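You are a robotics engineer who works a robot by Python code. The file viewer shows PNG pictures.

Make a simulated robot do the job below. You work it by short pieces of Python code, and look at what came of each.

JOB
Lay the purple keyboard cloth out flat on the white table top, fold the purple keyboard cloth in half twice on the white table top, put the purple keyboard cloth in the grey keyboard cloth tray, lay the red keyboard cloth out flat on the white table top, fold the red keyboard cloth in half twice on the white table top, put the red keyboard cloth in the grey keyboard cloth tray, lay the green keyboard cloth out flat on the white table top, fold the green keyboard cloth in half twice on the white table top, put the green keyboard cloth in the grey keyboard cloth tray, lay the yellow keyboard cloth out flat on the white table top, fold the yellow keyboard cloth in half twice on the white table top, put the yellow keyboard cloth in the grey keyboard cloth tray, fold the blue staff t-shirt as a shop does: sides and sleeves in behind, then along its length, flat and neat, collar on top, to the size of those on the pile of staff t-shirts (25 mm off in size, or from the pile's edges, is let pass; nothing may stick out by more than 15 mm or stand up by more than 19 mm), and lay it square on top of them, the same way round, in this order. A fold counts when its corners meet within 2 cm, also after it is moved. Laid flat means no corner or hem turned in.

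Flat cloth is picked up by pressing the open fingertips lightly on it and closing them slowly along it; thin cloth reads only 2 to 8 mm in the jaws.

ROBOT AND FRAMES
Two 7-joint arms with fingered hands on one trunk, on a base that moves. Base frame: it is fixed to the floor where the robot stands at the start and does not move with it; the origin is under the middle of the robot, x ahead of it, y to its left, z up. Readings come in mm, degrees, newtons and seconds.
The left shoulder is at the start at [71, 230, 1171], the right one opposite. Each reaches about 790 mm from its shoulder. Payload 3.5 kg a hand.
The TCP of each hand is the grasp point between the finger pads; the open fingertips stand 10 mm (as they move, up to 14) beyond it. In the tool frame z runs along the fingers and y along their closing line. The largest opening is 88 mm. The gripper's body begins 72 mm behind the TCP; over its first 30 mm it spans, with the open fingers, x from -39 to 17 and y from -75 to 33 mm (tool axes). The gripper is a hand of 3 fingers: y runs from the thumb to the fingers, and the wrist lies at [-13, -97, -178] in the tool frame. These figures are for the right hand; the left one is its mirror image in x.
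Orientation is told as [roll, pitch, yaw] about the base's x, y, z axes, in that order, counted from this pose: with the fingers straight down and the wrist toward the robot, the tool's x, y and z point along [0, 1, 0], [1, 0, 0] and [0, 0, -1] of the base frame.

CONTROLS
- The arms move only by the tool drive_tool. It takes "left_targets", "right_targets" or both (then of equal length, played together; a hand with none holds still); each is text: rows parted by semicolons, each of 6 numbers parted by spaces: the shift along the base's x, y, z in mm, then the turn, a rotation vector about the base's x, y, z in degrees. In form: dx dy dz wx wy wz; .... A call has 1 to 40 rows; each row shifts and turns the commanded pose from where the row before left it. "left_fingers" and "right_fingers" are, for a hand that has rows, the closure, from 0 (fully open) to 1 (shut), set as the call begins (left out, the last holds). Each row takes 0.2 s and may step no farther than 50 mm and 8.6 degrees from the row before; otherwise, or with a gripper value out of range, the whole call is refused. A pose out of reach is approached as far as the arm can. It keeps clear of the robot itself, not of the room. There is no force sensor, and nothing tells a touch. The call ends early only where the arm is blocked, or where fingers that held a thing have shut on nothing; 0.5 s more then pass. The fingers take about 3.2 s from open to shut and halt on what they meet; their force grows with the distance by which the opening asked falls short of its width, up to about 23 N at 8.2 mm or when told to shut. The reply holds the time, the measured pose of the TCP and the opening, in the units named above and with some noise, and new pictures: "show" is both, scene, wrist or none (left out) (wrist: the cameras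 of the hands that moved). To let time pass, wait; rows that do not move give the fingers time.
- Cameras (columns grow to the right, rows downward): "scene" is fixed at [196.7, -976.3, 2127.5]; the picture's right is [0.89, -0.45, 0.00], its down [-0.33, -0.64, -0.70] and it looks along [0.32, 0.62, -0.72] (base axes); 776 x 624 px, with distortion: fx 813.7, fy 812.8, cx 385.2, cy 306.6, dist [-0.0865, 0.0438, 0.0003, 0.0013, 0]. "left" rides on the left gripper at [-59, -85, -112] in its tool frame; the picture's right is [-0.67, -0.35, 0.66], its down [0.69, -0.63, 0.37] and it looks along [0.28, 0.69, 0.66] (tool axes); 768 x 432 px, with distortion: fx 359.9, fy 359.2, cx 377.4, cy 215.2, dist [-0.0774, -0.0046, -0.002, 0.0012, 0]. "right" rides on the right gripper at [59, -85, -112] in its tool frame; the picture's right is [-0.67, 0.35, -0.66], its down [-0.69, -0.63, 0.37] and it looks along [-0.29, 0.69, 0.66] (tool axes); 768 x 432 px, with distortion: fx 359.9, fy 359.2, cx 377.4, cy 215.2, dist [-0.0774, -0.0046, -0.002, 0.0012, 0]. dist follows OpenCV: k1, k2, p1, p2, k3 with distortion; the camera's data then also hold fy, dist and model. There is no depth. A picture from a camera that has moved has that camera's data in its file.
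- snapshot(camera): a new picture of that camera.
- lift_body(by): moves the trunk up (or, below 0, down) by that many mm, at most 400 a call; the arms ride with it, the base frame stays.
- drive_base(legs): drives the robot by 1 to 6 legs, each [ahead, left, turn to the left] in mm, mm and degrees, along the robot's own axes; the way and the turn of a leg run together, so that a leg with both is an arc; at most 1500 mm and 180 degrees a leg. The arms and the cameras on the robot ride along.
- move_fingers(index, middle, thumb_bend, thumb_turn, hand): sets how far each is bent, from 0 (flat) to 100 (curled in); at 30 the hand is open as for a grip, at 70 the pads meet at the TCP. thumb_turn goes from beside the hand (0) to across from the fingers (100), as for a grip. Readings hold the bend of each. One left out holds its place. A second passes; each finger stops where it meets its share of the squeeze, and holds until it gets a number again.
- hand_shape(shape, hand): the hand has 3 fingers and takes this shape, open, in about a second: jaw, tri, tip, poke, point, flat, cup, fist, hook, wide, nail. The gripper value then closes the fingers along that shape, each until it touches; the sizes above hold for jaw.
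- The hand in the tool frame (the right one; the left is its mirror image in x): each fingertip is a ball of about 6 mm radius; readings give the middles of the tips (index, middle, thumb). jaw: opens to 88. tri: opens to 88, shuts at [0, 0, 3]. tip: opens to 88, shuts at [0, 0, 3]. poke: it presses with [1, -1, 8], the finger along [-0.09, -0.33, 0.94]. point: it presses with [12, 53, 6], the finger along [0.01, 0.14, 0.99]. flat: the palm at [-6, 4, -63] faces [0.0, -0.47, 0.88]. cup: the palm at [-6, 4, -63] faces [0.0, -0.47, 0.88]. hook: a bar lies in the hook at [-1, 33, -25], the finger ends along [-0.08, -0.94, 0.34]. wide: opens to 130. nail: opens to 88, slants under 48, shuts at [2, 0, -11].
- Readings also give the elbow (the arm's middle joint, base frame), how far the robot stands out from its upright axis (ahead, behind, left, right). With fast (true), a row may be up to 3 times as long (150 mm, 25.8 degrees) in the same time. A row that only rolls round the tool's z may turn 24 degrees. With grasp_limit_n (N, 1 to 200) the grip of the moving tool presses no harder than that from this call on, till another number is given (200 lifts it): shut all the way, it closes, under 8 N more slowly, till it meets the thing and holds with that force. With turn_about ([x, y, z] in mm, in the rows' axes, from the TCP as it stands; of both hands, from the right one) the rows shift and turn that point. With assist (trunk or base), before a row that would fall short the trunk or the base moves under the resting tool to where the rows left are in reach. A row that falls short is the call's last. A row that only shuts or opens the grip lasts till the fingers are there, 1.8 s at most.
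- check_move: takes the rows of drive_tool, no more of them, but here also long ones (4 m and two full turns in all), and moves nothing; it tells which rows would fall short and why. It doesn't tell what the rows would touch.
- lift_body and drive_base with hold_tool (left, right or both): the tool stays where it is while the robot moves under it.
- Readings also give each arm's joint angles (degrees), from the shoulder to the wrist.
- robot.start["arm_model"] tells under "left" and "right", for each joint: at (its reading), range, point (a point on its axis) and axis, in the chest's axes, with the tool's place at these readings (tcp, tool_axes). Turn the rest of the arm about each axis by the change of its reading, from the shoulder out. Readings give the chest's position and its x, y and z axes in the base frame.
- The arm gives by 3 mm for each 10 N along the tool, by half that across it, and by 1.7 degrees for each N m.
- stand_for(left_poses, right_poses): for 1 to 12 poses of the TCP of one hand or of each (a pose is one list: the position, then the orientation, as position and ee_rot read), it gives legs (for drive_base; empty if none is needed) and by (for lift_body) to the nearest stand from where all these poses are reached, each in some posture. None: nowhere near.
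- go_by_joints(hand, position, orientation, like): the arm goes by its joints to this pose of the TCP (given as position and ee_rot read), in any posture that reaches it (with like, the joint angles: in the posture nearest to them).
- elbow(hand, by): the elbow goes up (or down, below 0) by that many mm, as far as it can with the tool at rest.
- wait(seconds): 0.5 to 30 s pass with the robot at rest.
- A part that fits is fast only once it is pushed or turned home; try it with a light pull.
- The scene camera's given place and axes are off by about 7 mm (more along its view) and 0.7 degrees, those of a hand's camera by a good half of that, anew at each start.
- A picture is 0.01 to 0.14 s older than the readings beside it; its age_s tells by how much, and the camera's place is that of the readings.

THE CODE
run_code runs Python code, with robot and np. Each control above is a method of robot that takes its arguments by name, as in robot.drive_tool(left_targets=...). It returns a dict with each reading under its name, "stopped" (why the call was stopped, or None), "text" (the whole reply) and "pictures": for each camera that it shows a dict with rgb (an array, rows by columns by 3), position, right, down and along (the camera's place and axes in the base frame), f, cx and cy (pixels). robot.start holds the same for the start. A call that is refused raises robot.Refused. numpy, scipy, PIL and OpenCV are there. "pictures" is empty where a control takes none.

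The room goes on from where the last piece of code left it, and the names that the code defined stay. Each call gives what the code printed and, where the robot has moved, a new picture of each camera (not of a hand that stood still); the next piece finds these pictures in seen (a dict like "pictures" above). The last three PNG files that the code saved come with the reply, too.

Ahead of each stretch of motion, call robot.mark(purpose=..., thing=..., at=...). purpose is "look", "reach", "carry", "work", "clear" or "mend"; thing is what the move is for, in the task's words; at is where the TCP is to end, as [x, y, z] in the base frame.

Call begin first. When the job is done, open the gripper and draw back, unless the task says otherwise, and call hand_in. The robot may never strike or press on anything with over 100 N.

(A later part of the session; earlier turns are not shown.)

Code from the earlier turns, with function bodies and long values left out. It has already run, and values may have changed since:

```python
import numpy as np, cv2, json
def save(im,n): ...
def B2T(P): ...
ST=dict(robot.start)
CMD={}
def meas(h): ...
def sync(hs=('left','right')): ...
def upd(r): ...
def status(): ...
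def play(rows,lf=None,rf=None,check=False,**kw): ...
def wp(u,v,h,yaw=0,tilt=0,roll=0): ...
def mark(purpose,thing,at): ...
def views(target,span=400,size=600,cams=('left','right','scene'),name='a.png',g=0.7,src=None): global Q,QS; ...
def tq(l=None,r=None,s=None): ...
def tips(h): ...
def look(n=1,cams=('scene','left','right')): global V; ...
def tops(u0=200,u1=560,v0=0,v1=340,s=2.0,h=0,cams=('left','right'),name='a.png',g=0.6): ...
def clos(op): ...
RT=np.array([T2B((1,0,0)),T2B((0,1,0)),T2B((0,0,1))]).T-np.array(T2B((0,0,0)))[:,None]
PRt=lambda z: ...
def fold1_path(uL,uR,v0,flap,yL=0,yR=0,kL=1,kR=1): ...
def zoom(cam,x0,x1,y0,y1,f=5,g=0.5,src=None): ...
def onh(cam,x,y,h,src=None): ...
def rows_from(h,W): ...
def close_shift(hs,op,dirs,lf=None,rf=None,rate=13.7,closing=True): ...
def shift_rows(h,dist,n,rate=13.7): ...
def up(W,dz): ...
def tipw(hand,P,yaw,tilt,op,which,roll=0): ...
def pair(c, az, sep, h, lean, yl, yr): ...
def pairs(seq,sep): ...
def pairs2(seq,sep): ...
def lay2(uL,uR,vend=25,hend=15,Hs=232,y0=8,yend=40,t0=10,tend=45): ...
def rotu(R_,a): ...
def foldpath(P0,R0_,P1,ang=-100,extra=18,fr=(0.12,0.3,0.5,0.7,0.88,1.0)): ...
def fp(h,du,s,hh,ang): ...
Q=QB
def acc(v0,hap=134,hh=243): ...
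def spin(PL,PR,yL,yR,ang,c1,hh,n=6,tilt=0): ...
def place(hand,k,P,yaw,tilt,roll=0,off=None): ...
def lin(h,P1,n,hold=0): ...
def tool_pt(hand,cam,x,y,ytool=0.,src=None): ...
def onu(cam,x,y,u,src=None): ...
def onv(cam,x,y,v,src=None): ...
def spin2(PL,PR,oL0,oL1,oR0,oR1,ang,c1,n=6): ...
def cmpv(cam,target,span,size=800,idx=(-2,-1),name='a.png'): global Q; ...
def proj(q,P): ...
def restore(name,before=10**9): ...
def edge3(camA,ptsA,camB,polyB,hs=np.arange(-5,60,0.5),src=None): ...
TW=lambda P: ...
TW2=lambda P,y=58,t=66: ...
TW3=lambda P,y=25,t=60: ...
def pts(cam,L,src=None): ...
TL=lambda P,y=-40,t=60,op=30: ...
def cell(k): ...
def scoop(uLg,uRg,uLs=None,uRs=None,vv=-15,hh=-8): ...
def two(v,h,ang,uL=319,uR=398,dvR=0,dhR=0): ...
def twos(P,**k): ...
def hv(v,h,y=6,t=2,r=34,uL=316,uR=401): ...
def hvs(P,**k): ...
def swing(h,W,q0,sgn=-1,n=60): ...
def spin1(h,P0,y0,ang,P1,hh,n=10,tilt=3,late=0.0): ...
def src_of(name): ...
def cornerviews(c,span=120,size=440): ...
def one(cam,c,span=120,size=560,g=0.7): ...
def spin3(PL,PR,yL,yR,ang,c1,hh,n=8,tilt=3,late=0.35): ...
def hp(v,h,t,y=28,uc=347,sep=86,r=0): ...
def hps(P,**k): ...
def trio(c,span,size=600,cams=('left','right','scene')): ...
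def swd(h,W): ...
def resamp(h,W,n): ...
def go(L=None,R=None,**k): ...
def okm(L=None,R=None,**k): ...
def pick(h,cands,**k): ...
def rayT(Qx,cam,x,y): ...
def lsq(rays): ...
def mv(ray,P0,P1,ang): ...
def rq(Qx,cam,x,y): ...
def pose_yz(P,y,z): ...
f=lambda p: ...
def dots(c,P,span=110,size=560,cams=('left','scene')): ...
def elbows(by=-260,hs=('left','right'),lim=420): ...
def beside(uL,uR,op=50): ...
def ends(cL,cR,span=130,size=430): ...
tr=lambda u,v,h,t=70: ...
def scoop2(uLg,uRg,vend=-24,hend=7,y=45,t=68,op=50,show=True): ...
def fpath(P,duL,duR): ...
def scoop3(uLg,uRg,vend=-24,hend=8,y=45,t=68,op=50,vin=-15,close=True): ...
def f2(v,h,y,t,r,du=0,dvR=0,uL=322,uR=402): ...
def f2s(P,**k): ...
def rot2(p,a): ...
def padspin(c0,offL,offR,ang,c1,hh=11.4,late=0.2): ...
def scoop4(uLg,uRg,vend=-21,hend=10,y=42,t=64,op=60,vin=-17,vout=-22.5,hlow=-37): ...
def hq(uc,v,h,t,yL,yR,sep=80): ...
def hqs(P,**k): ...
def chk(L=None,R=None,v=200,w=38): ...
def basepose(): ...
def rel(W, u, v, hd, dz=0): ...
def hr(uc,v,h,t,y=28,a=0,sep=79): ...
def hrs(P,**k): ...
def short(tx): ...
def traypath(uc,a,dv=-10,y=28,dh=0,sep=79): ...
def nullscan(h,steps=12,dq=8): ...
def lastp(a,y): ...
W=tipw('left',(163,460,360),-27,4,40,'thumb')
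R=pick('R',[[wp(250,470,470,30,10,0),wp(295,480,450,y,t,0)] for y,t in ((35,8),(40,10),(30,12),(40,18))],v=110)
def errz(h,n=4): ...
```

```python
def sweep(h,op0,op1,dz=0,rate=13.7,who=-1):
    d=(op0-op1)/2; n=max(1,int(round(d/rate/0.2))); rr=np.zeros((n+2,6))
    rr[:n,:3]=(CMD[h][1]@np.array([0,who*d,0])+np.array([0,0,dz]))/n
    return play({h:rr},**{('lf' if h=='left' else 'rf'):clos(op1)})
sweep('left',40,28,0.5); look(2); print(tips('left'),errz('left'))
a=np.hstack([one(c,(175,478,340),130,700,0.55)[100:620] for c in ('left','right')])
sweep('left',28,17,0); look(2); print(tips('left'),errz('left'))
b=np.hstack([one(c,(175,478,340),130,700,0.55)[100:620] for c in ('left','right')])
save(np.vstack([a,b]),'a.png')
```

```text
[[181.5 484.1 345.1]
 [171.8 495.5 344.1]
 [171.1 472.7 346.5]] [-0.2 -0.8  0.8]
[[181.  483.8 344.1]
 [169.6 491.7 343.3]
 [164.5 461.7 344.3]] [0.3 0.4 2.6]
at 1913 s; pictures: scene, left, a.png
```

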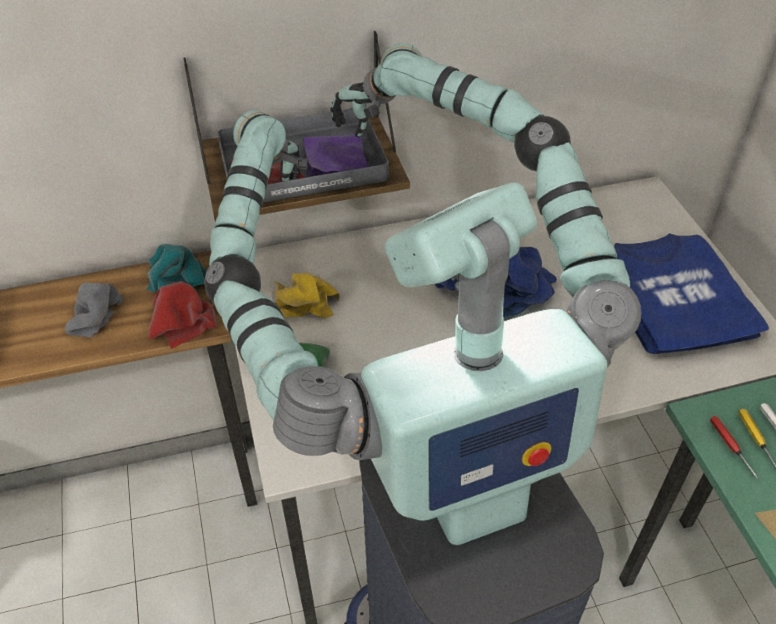

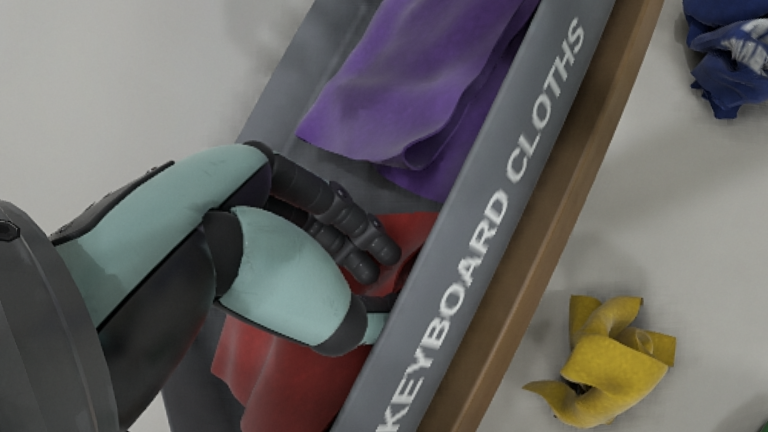

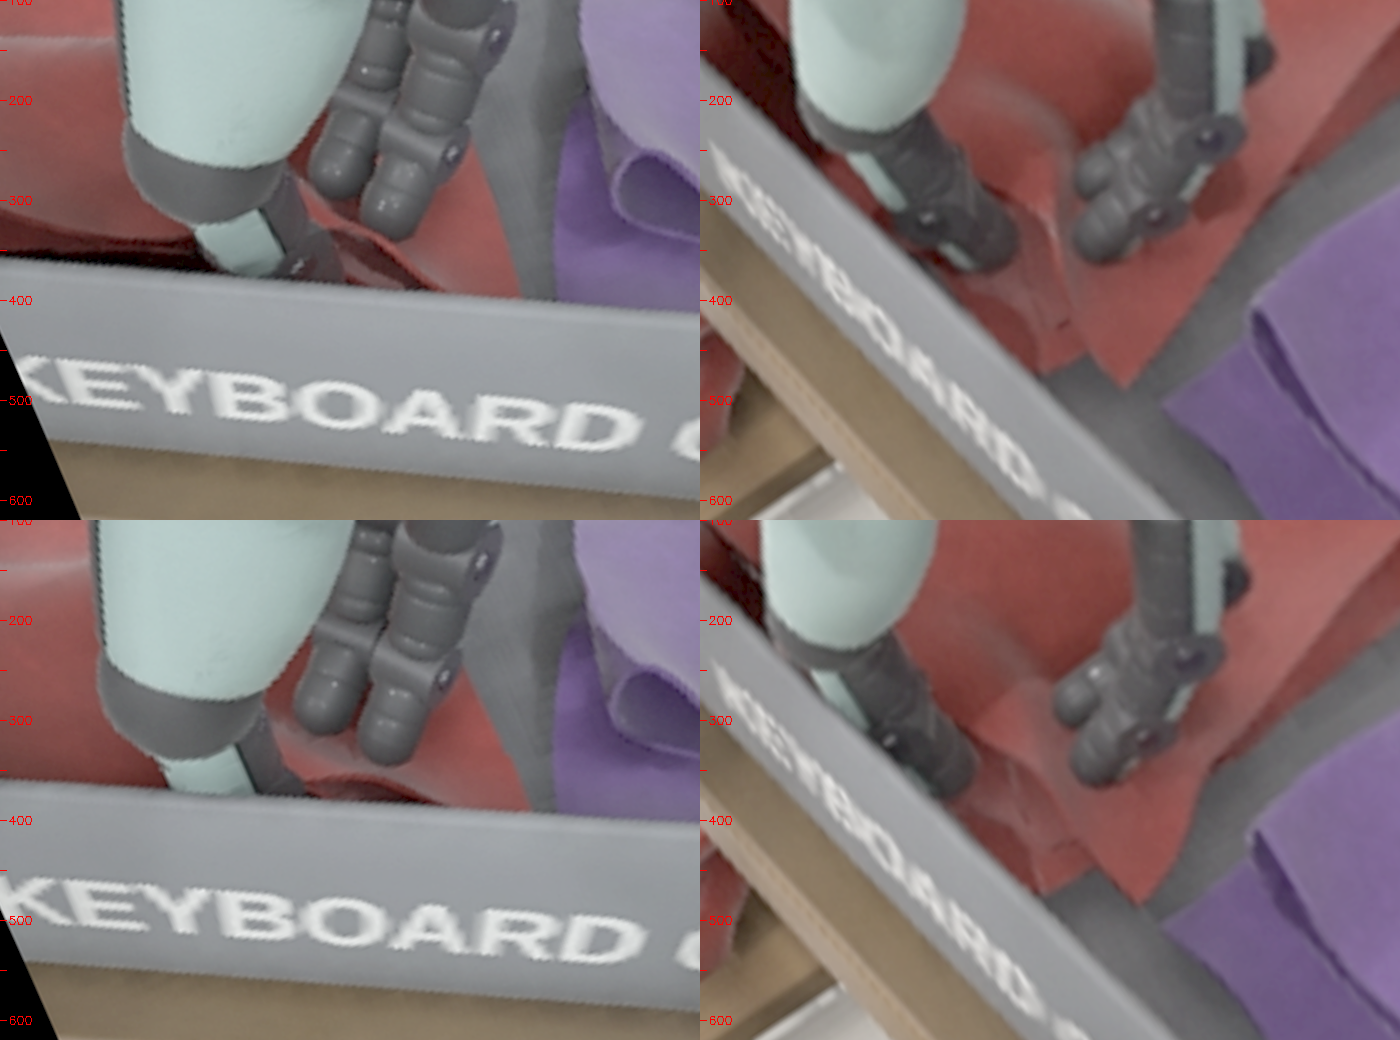

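```python
play({'left':lin('left',(*B2T(CMD['left'][0])[:2],372),4)})
go(L=[wp(160,485,410,-25,3,0),wp(120,495,450,-22,3,0)],lf=clos(20),v=110,hold=1)
look(4); status()
views((150,490,342),170,850,cams=('left','right'),name='c.png',g=0.55)
tops(40,250,420,640,4,340,cams=['left','right'],name='b.png')
```

```text
left T [119.3 497.1 451.1] ytr [-22.1   2.6  -0. ] open 17.1 err [-0.7  2.1  1.1] elbow [ 71.8 130.4 526. ] q [108.  25. -32.  15.  90. -91.  10.]
right T [296.6 480.4 449.4] ytr [34.8  8.   0.3] open 32.9 err [ 1.6  0.4 -0.6] elbow [550.5 156.9 575. ] q [ 122.   36. -100.   51.  133.  -58.   25.]
t 1915.9 base [ 327.7 -193.8] 5.7 chest [ 327.8 -188.8  411.3] bow 5.6 [-266.0, 188.0] stopped None
at 1916 s; pictures: scene, left, c.png, b.png
```

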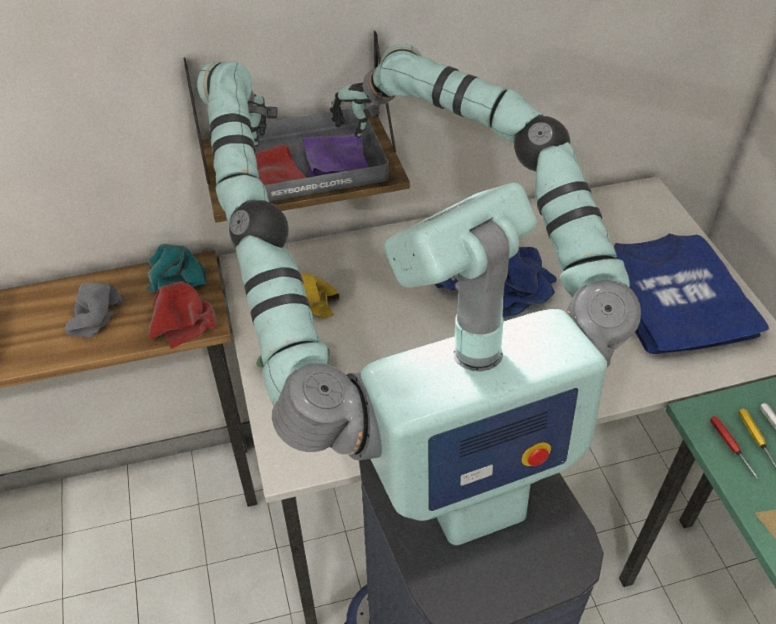

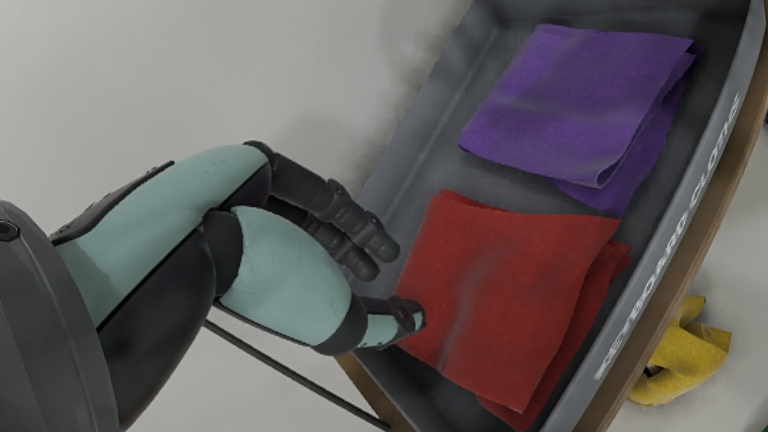

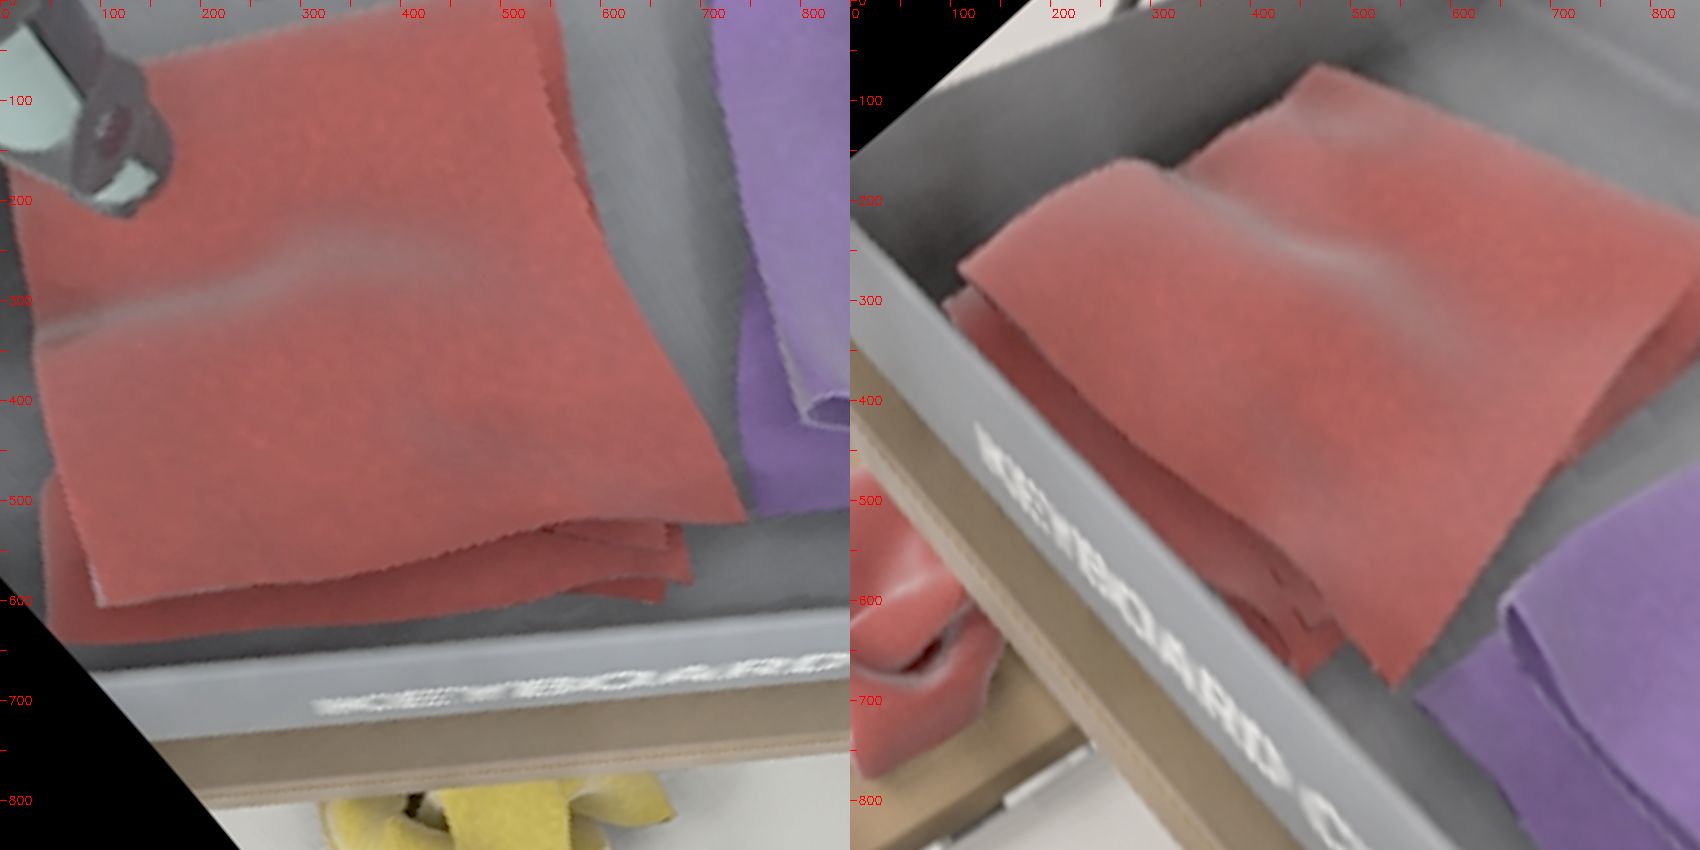

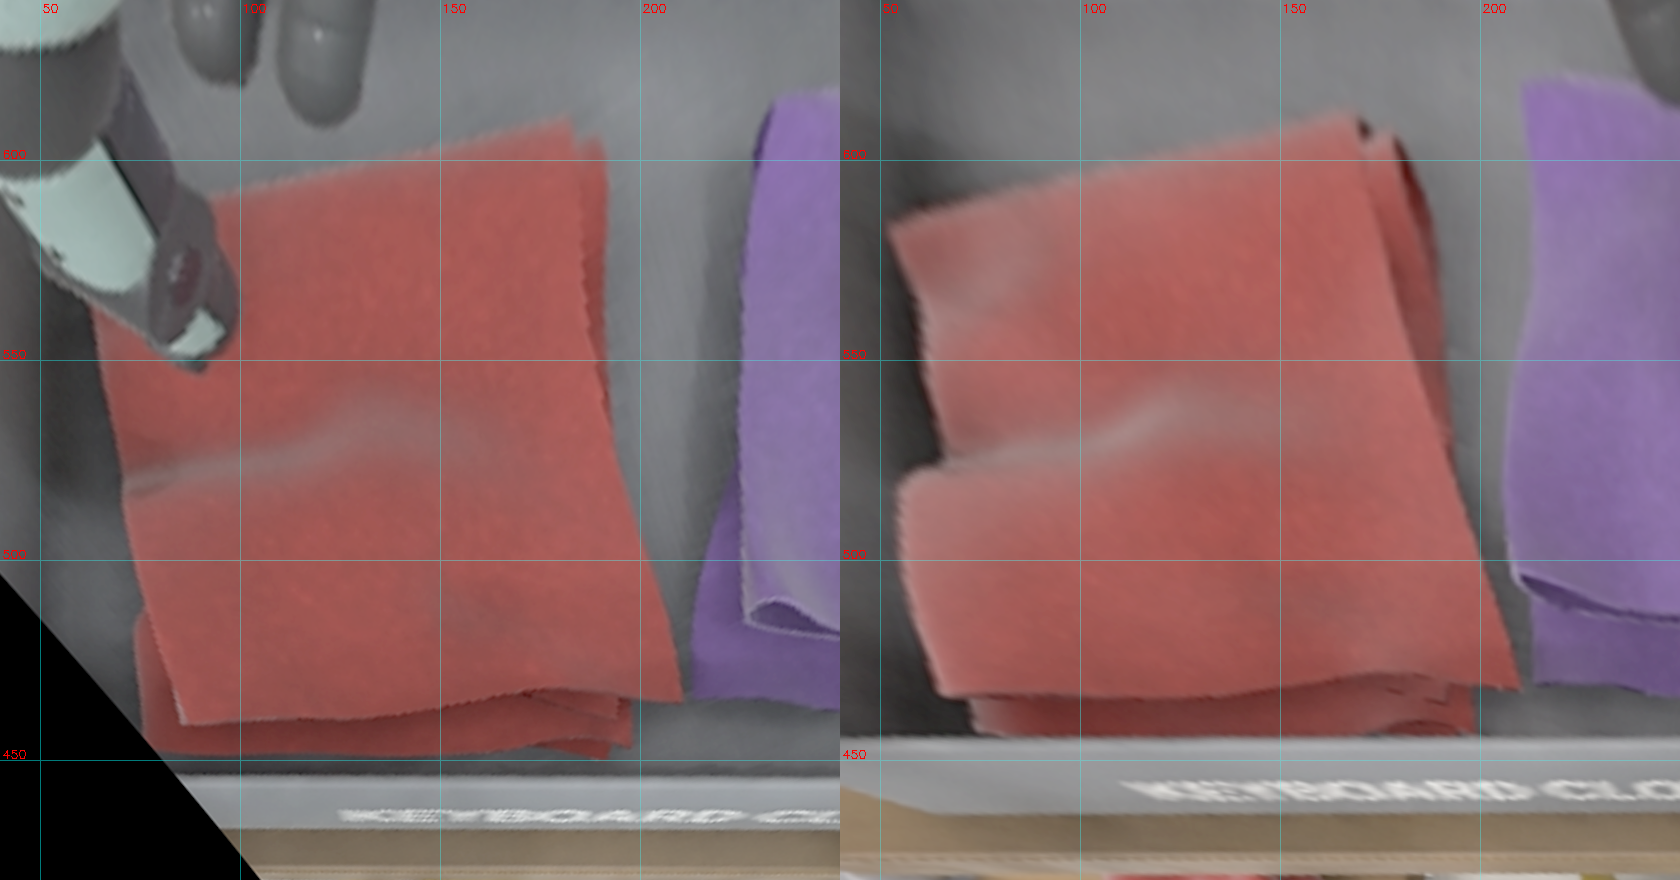

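```python
mark('mend','red keyboard cloth',(168,470,346))
def TWp(z): return tipw('left',(153,456.5,z+1.6),-50,2.5,30,'thumb',-9)
go(L=[up(TWp(343),60),TWp(352)],lf=clos(30),v=110); print(tips('left'))
go(L=TWp(342.3),v=20,hold=2); print(tips('left'),errz('left'),ST['left_bend'])
look(3); views((165,472,340),130,800,cams=('left','right'),name='c.png',g=0.55)
```

```text
8 rows: left hand would fall short: row 3, 4, 5 (row 3: the arm is stretched; short by 5.0 mm and 2.0 degrees; the last pose is in reach with the trunk moved by -50.0 mm; with assist the robot looks for a place from which the rows are in reach)
Traceback (most recent call last):
  File "code622", line 3, in <module>
    go(L=[up(TWp(343),60),TWp(352)],lf=clos(30),v=110); print(tips('left'))
    ~~^^^^^^^^^^^^^^^^^^^^^^^^^^^^^^^^^^^^^^^^^^^^^^^^
  File "code559", line 15, in go
    return go_old(L=L,R=R,**k)
  File "code37", line 11, in go
    if not ok and not force: raise RuntimeError('not in reach')
                             ^^^^^^^^^^^^^^^^^^^^^^^^^^^^^^^^^^
RuntimeError: not in reach
at 1916 s; pictures: scene
```

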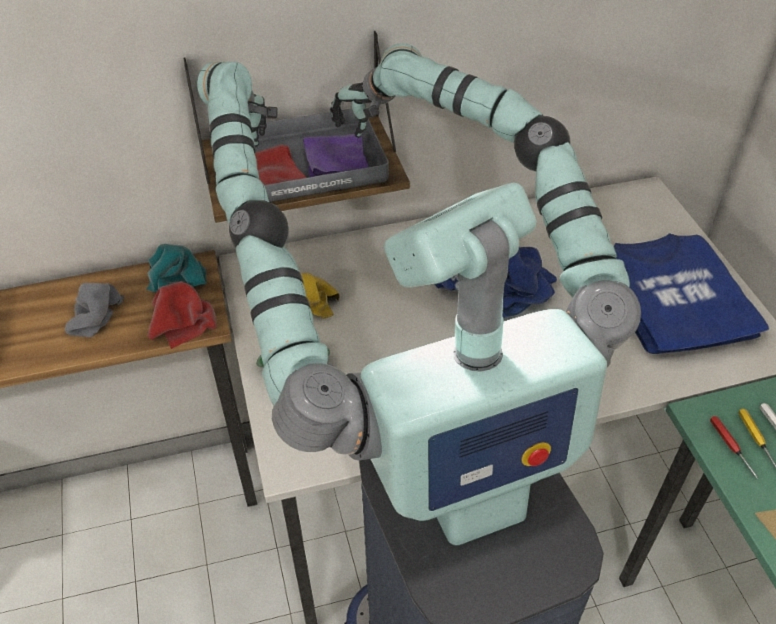

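```python
def TWp(z,y=-50,r=-8,t=2.5): return tipw('left',(153,456.5,z+1.6),y,t,30,'thumb',r)
L=pick('L',[[TWp(400,-35,0,4),TWp(370,y*0.9,r*0.6),TWp(352,y,r),TWp(342.3,y,r)] for y,r in ((-50,-8),(-48,-6),(-45,-5),(-42,-3))],v=100)
go(L=L[:3],lf=clos(30),v=100); print(tips('left'))
go(L=L[3],v=20,hold=2); print(tips('left'),errz('left'),ST['left_bend']); status()
look(3); views((165,472,340),130,800,cams=('left','right'),name='c.png',g=0.55)
```

```text
fallback L 1
[[187.1 481.8 354.5]
 [178.5 492.8 353. ]
 [152.7 456.8 353.1]]
[[186.  480.6 345.6]
 [177.8 492.1 345. ]
 [151.4 456.2 345.1]] [-1.2 -0.2  1.4] [56.0, 56.0, 55.0, 100.0]
left T [167.6 470.7 347.6] ytr [-47.9   2.4  -5.8] open 30.8 err [-1.2 -0.2  1.4] elbow [ 49.8 143.2 443. ] q [ 93.  24. -24.  29. 102. -98.  -5.]
right T [296.5 479.9 449.4] ytr [34.8  8.   0.3] open 32.9 err [ 1.5 -0.1 -0.6] elbow [550.5 156.9 575.9] q [ 122.   36. -100.   51.  133.  -58.   25.]
t 1920.0 base [ 327.7 -193.8] 5.7 chest [ 328.  -189.   411.3] bow 5.6 [-266.0, 188.0] stopped None
at 1920 s; pictures: scene, left, c.png
```

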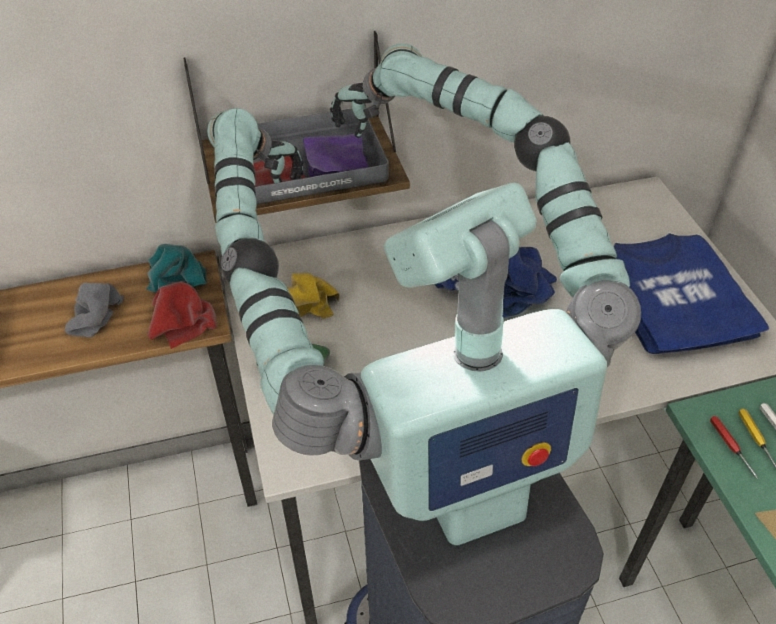

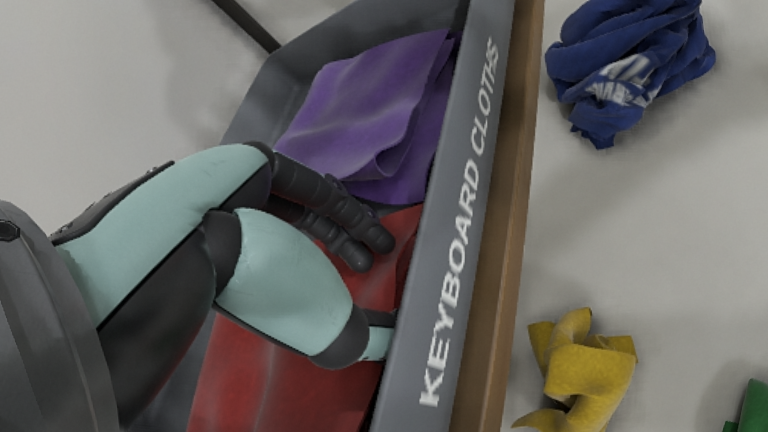

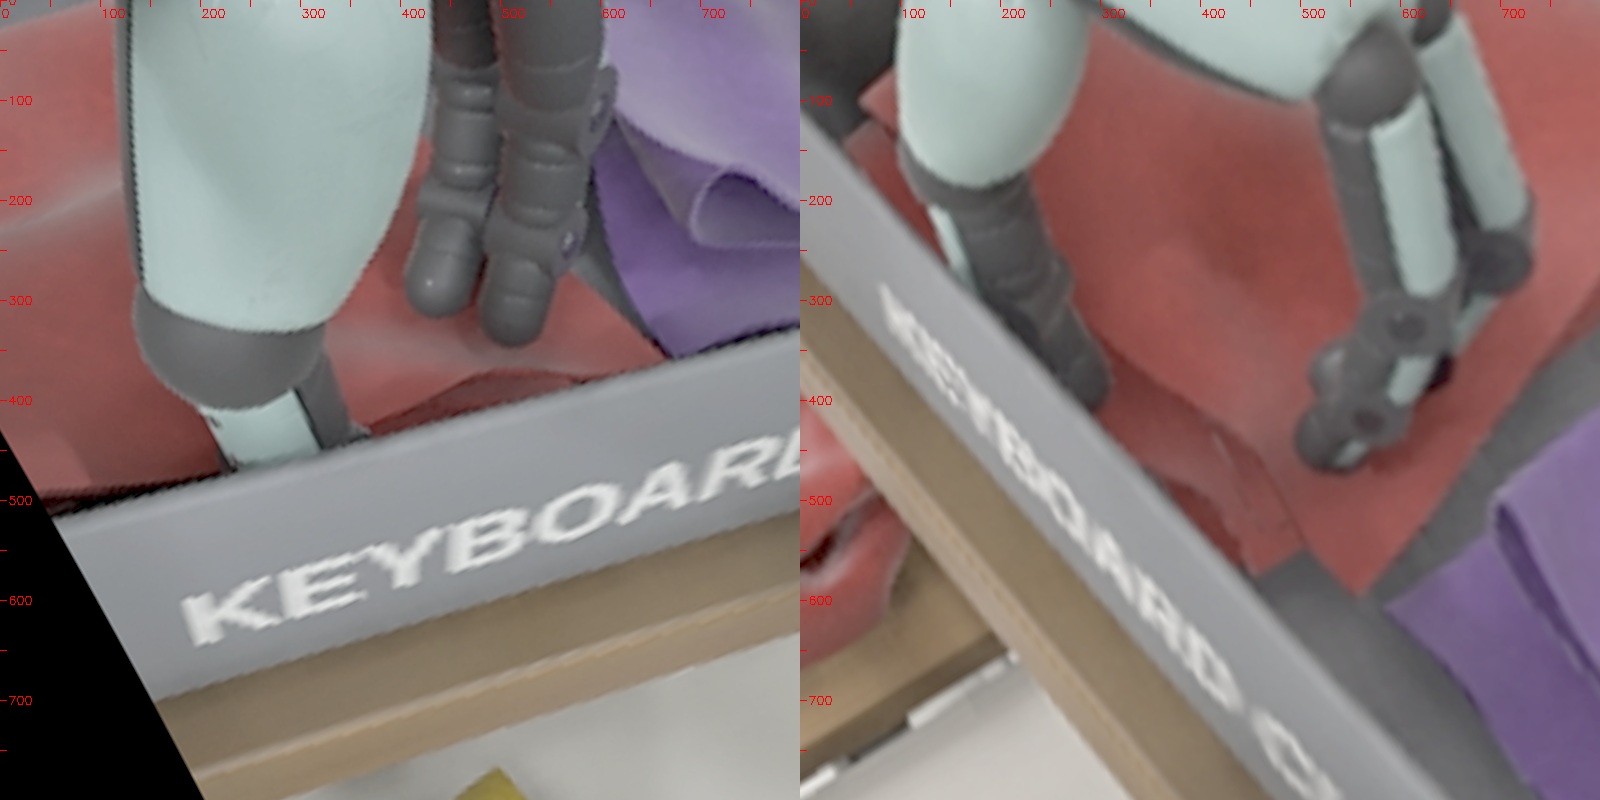

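```python
go(L=TWp(340.8,-48,-5,4.6),v=15,hold=1); print(tips('left'),errz('left'))
upd(robot.move_fingers(index=68,middle=68,thumb_bend=55,hand='left')); print(tips('left'),errz('left'),ST['left_bend'])
look(2); a=np.hstack([one(c,(170,472,340),130,700,0.55)[100:620] for c in ('left','right')]); save(a,'a.png')
play({'left':lin('left',(*B2T(CMD['left'][0])[:2],370),4)})
go(L=[wp(160,475,400,-35,4,0),wp(115,492,448,-22,3,0)],v=110,hold=1)
look(4); status()
views((150,480,342),170,850,cams=('left','right'),name='c.png',g=0.55)
tops(40,250,420,640,4,340,cams=['left','right'],name='b.png')
```

```text
[[186.2 479.8 345.6]
 [178.5 491.2 343.7]
 [151.4 456.4 343.5]] [-1.  -1.   1.5]
[[179.7 471.2 345.5]
 [172.1 484.9 344.3]
 [152.5 453.9 343.3]] [ 1.  -1.1  2.7] [67.0, 64.0, 56.0, 100.0]
left T [114.4 491.5 447.9] ytr [-22.    2.9   0.4] open 17.2 err [-0.6 -0.5 -0.1] elbow [ 40.7 133.  502. ] q [103.  30. -33.  29.  92. -94.  18.]
right T [296.6 480.1 449.4] ytr [34.8  8.   0.3] open 32.9 err [ 1.6  0.1 -0.6] elbow [550.5 156.9 575. ] q [ 122.   36. -100.   51.  133.  -58.   25.]
t 1924.7 base [ 327.7 -193.8] 5.7 chest [ 328.  -188.6  410.4] bow 5.7 [-266.0, 188.0] stopped None
at 1925 s; pictures: scene, left, a.png, c.png, b.png
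```

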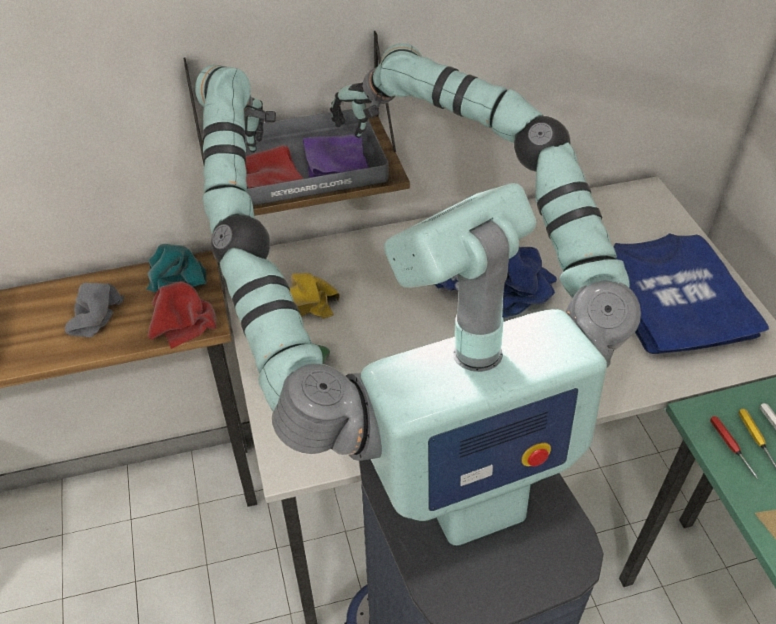

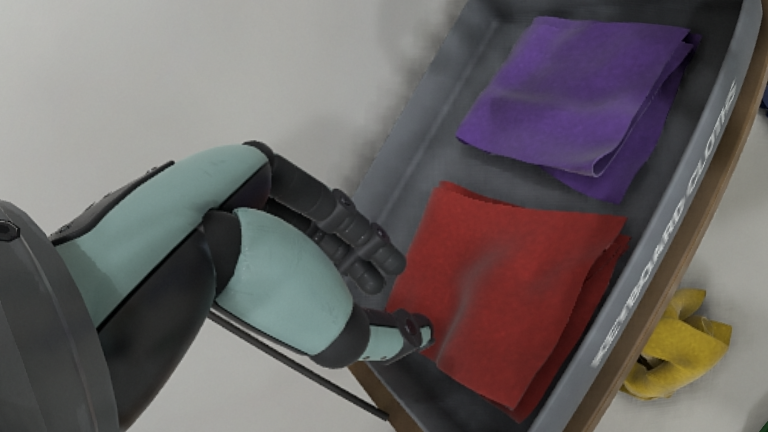

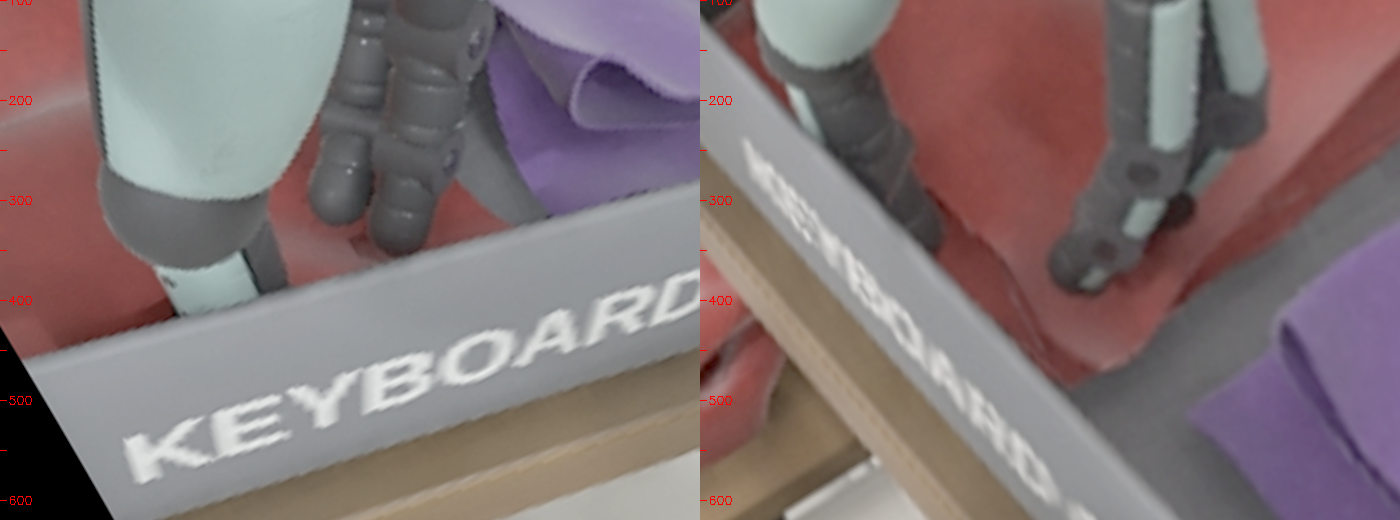

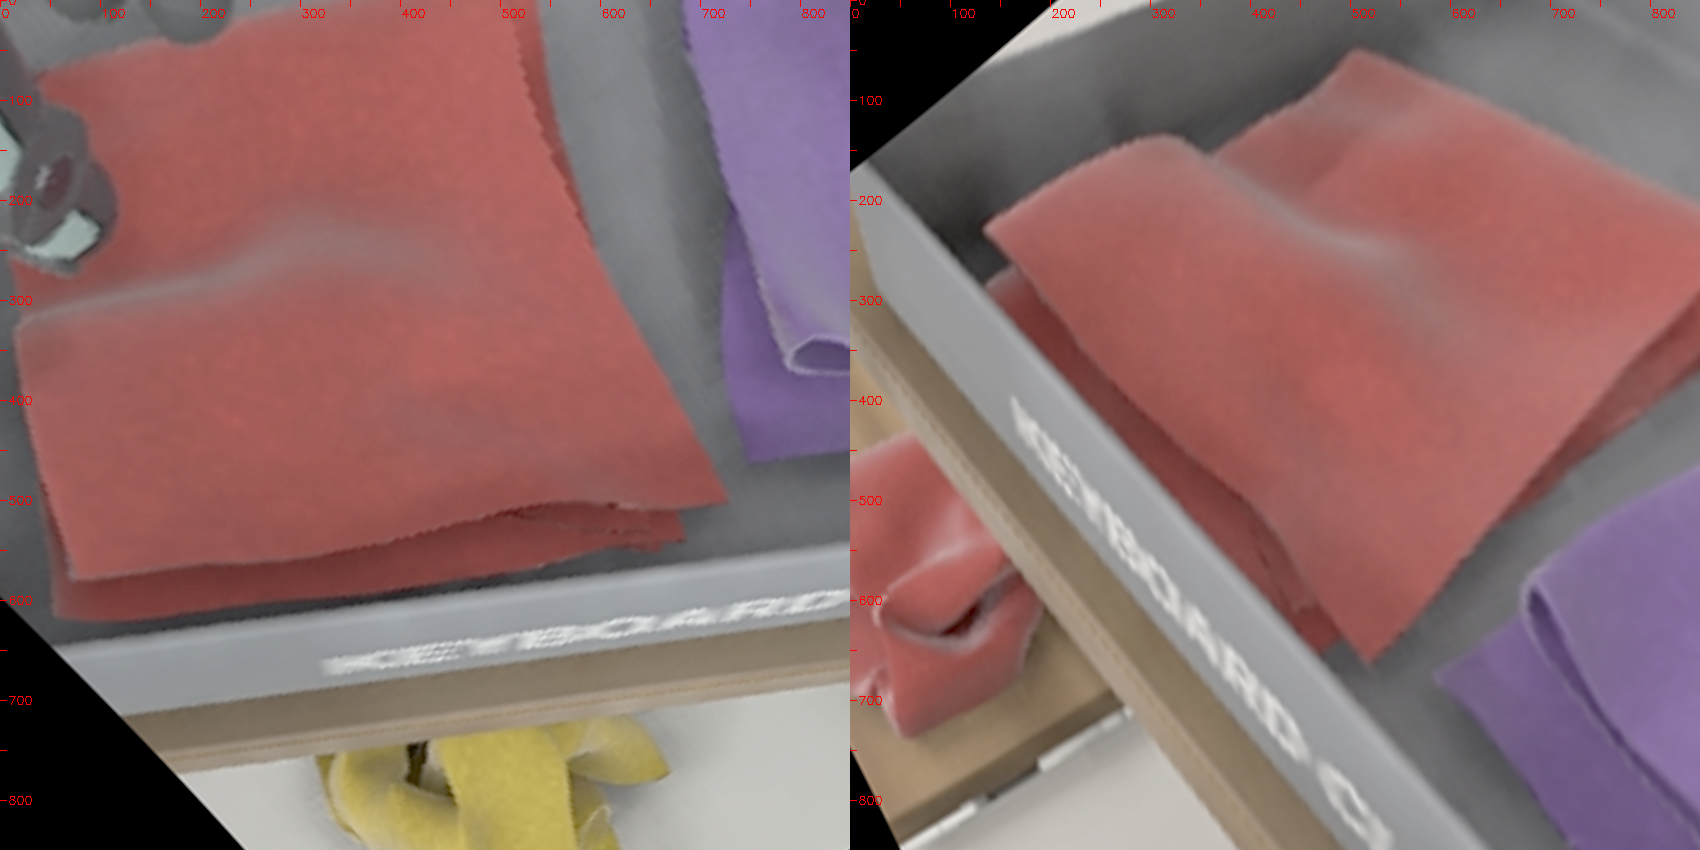

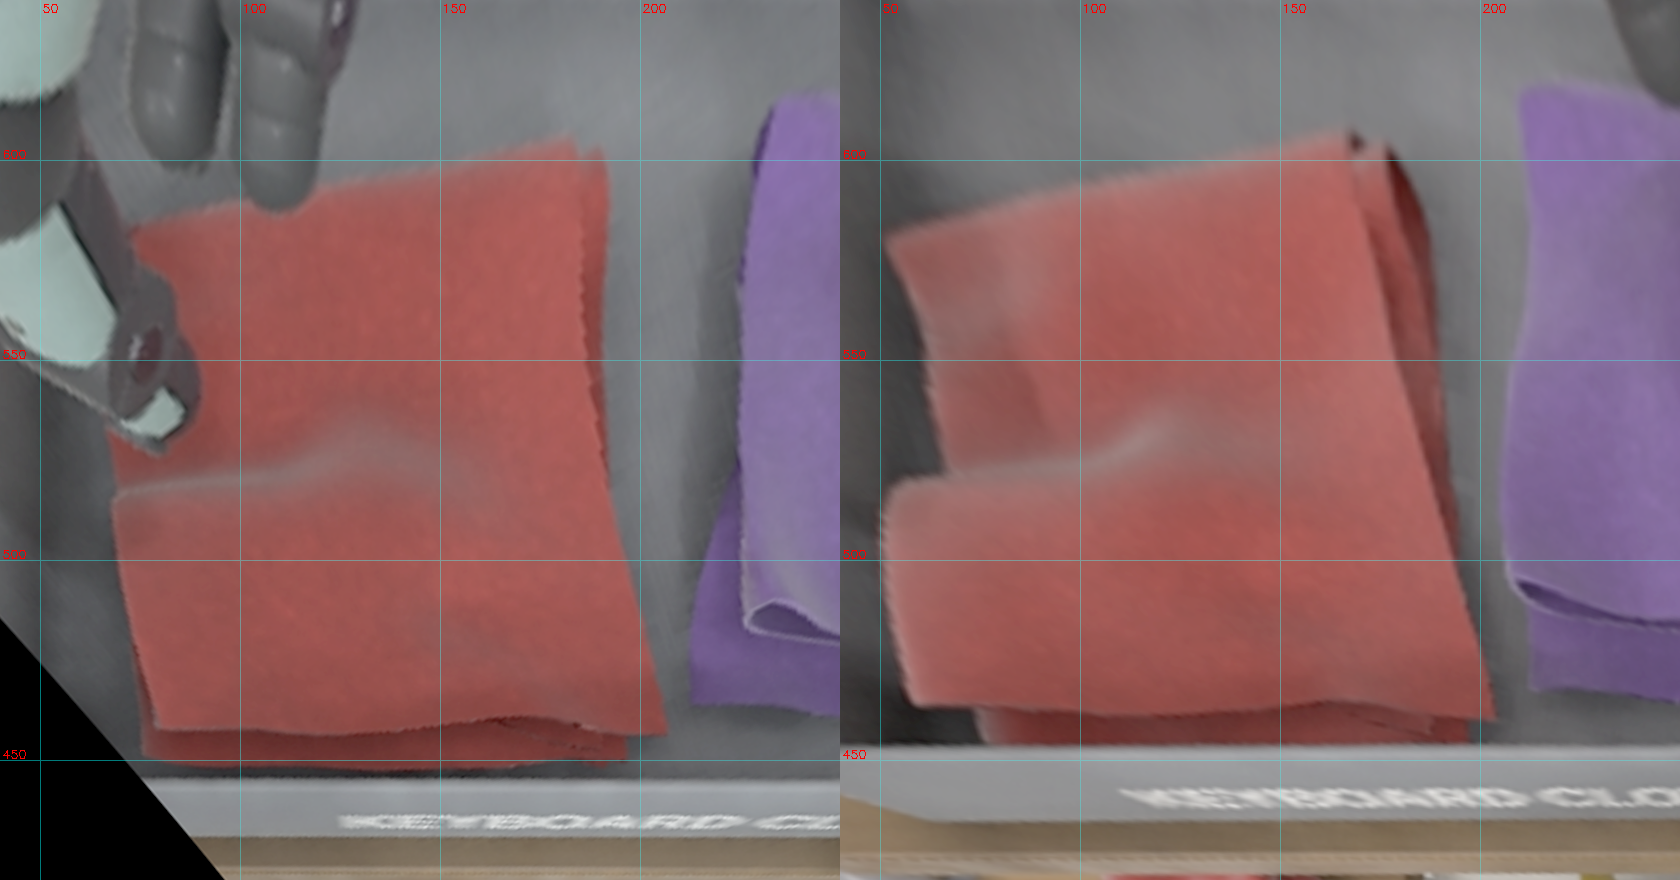

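```python
for n,l,r_ in [('red L4',(727,500),(522,662)),('red top crease',(73,578),(135,230)),('red bot crease',(55,615),(137,288)),('purple top loop',(788,360),(675,598)),('purple bot',(748,461),(585,678))]:
    print(n,tq(l=l,r=r_))
views((270,475,345),190,850,cams=('left','right'),name='c.png',g=0.5)
```

```text
red L4 (array([205.9, 457.4, 343.6]), [1.8, 1.8])
red top crease (array([ 85.1, 452. , 361.9]), [1.5, 1.5])
red bot crease (array([ 75.4, 453.7, 338.1]), [1.6, 1.6])
purple top loop (array([219.1, 477.9, 359.7]), [1.9, 1.9])
purple bot (array([213.2, 466. , 339.9]), [1.6, 1.6])
at 1925 s; pictures: c.png
```

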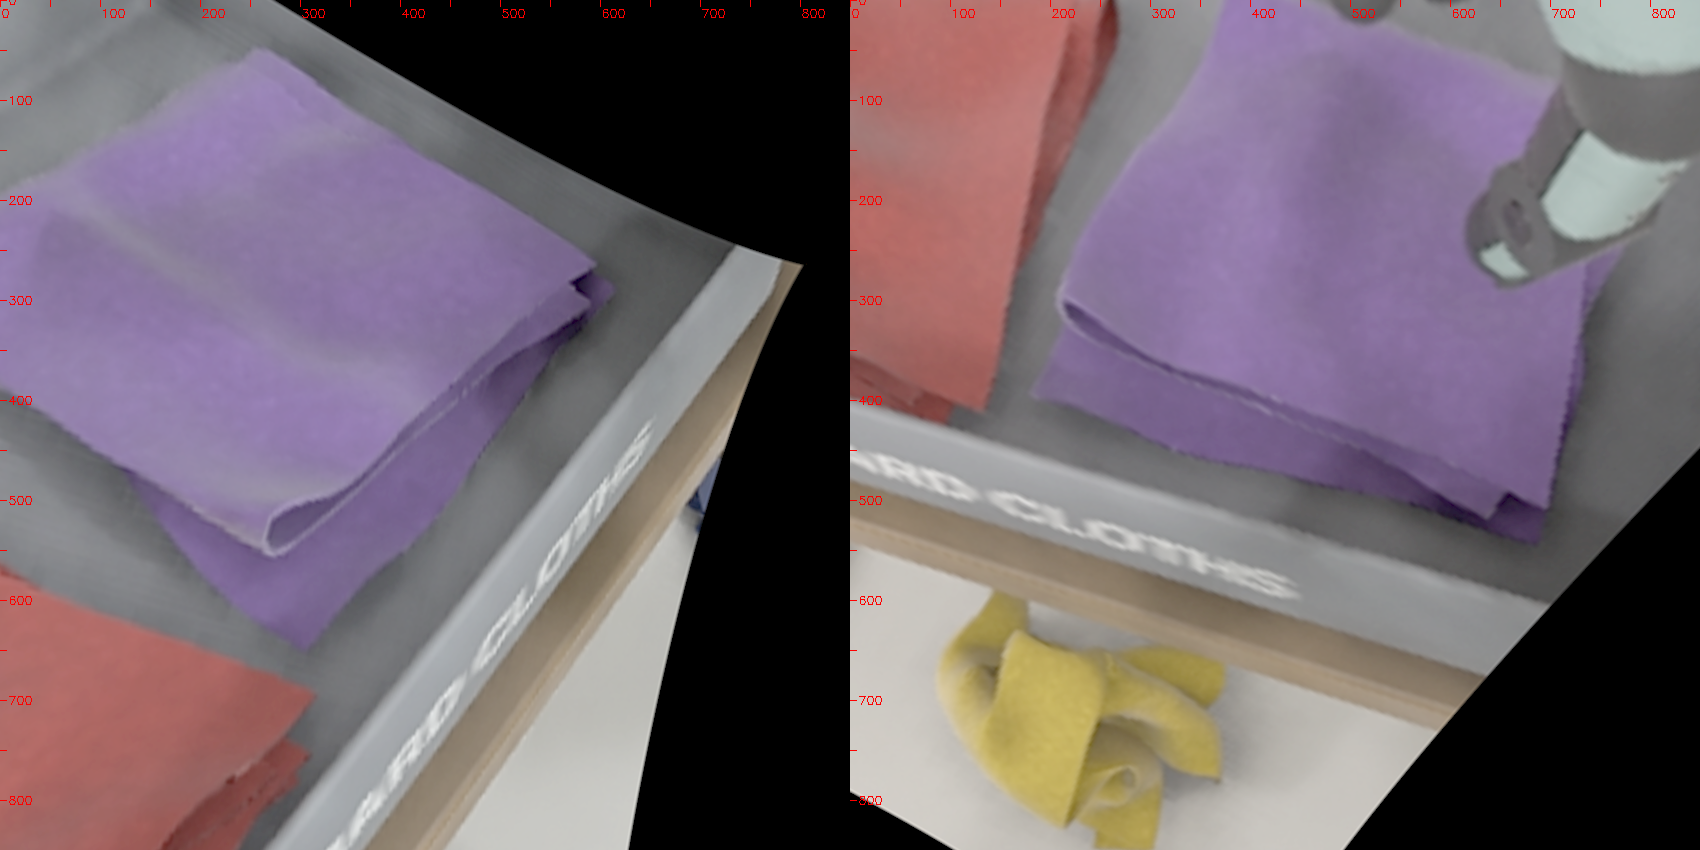

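```python
mark('work','red keyboard cloth',(88,490,349))
L=[wp(92,490,395,-15,3,0),wp(88,490,350.5,-12,2,0)]
R=pick('R',[[wp(250,485,400,y,t,0),wp(228,487,347.5,y,t,0)] for y,t in ((32,10),(32,15),(32,20),(35,25))],v=70)
go(L=L[0],R=R[0],lf=clos(26),rf=clos(8),v=110)
go(L=L[1],R=R[1],v=35,hold=4); print(tips('left'),errz('left'),tips('right'),errz('right'))
look(2); a=np.hstack([one(c,(150,485,342),220,700,0.55)[100:620] for c in ('left','right')]); save(a,'a.png')
R=pick('R',[[up(R[1],35),wp(265,470,445,33,t,0)] for t in (8,12,16)],v=100)
go(L=[up(L[1],35),wp(112,490,448,-22,3,0)],R=R,v=100,hold=2)
look(4); status()
views((160,475,342),230,880,cams=('left','right'),name='c.png',g=0.55)
tops(40,360,420,640,2.8,340,cams=['left','right'],name='b.png')
```

```text
[[ 97.4 506.7 351.7]
 [ 84.  509.4 350.3]
 [ 84.6 470.6 351.4]] [ 0.5 -0.8  3.1] [[219.1 492.7 347.6]
 [230.9 499.9 348. ]
 [233.5 478.5 343.7]] [ 0.9 -0.5  1.4]
left T [111.8 489.8 448.6] ytr [-21.7   2.7   0.2] open 27.4 err [-0.2 -0.2  0.6] elbow [ 39.7 132.9 501. ] q [103.  30. -31.  30.  91. -96.  19.]
right T [266.1 470.  445.5] ytr [32.6  8.3  0.2] open 7.7 err [ 1.1 -0.   0.5] elbow [531.  152.8 581. ] q [ 124.   33. -103.   52.  132.  -56.   32.]
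t 1932.5 base [ 327.7 -193.8] 5.7 chest [ 327.8 -188.7  410. ] bow 5.7 [-266.0, 188.0] stopped None
at 1933 s; pictures: scene, right, left, a.png, c.png, b.png
```

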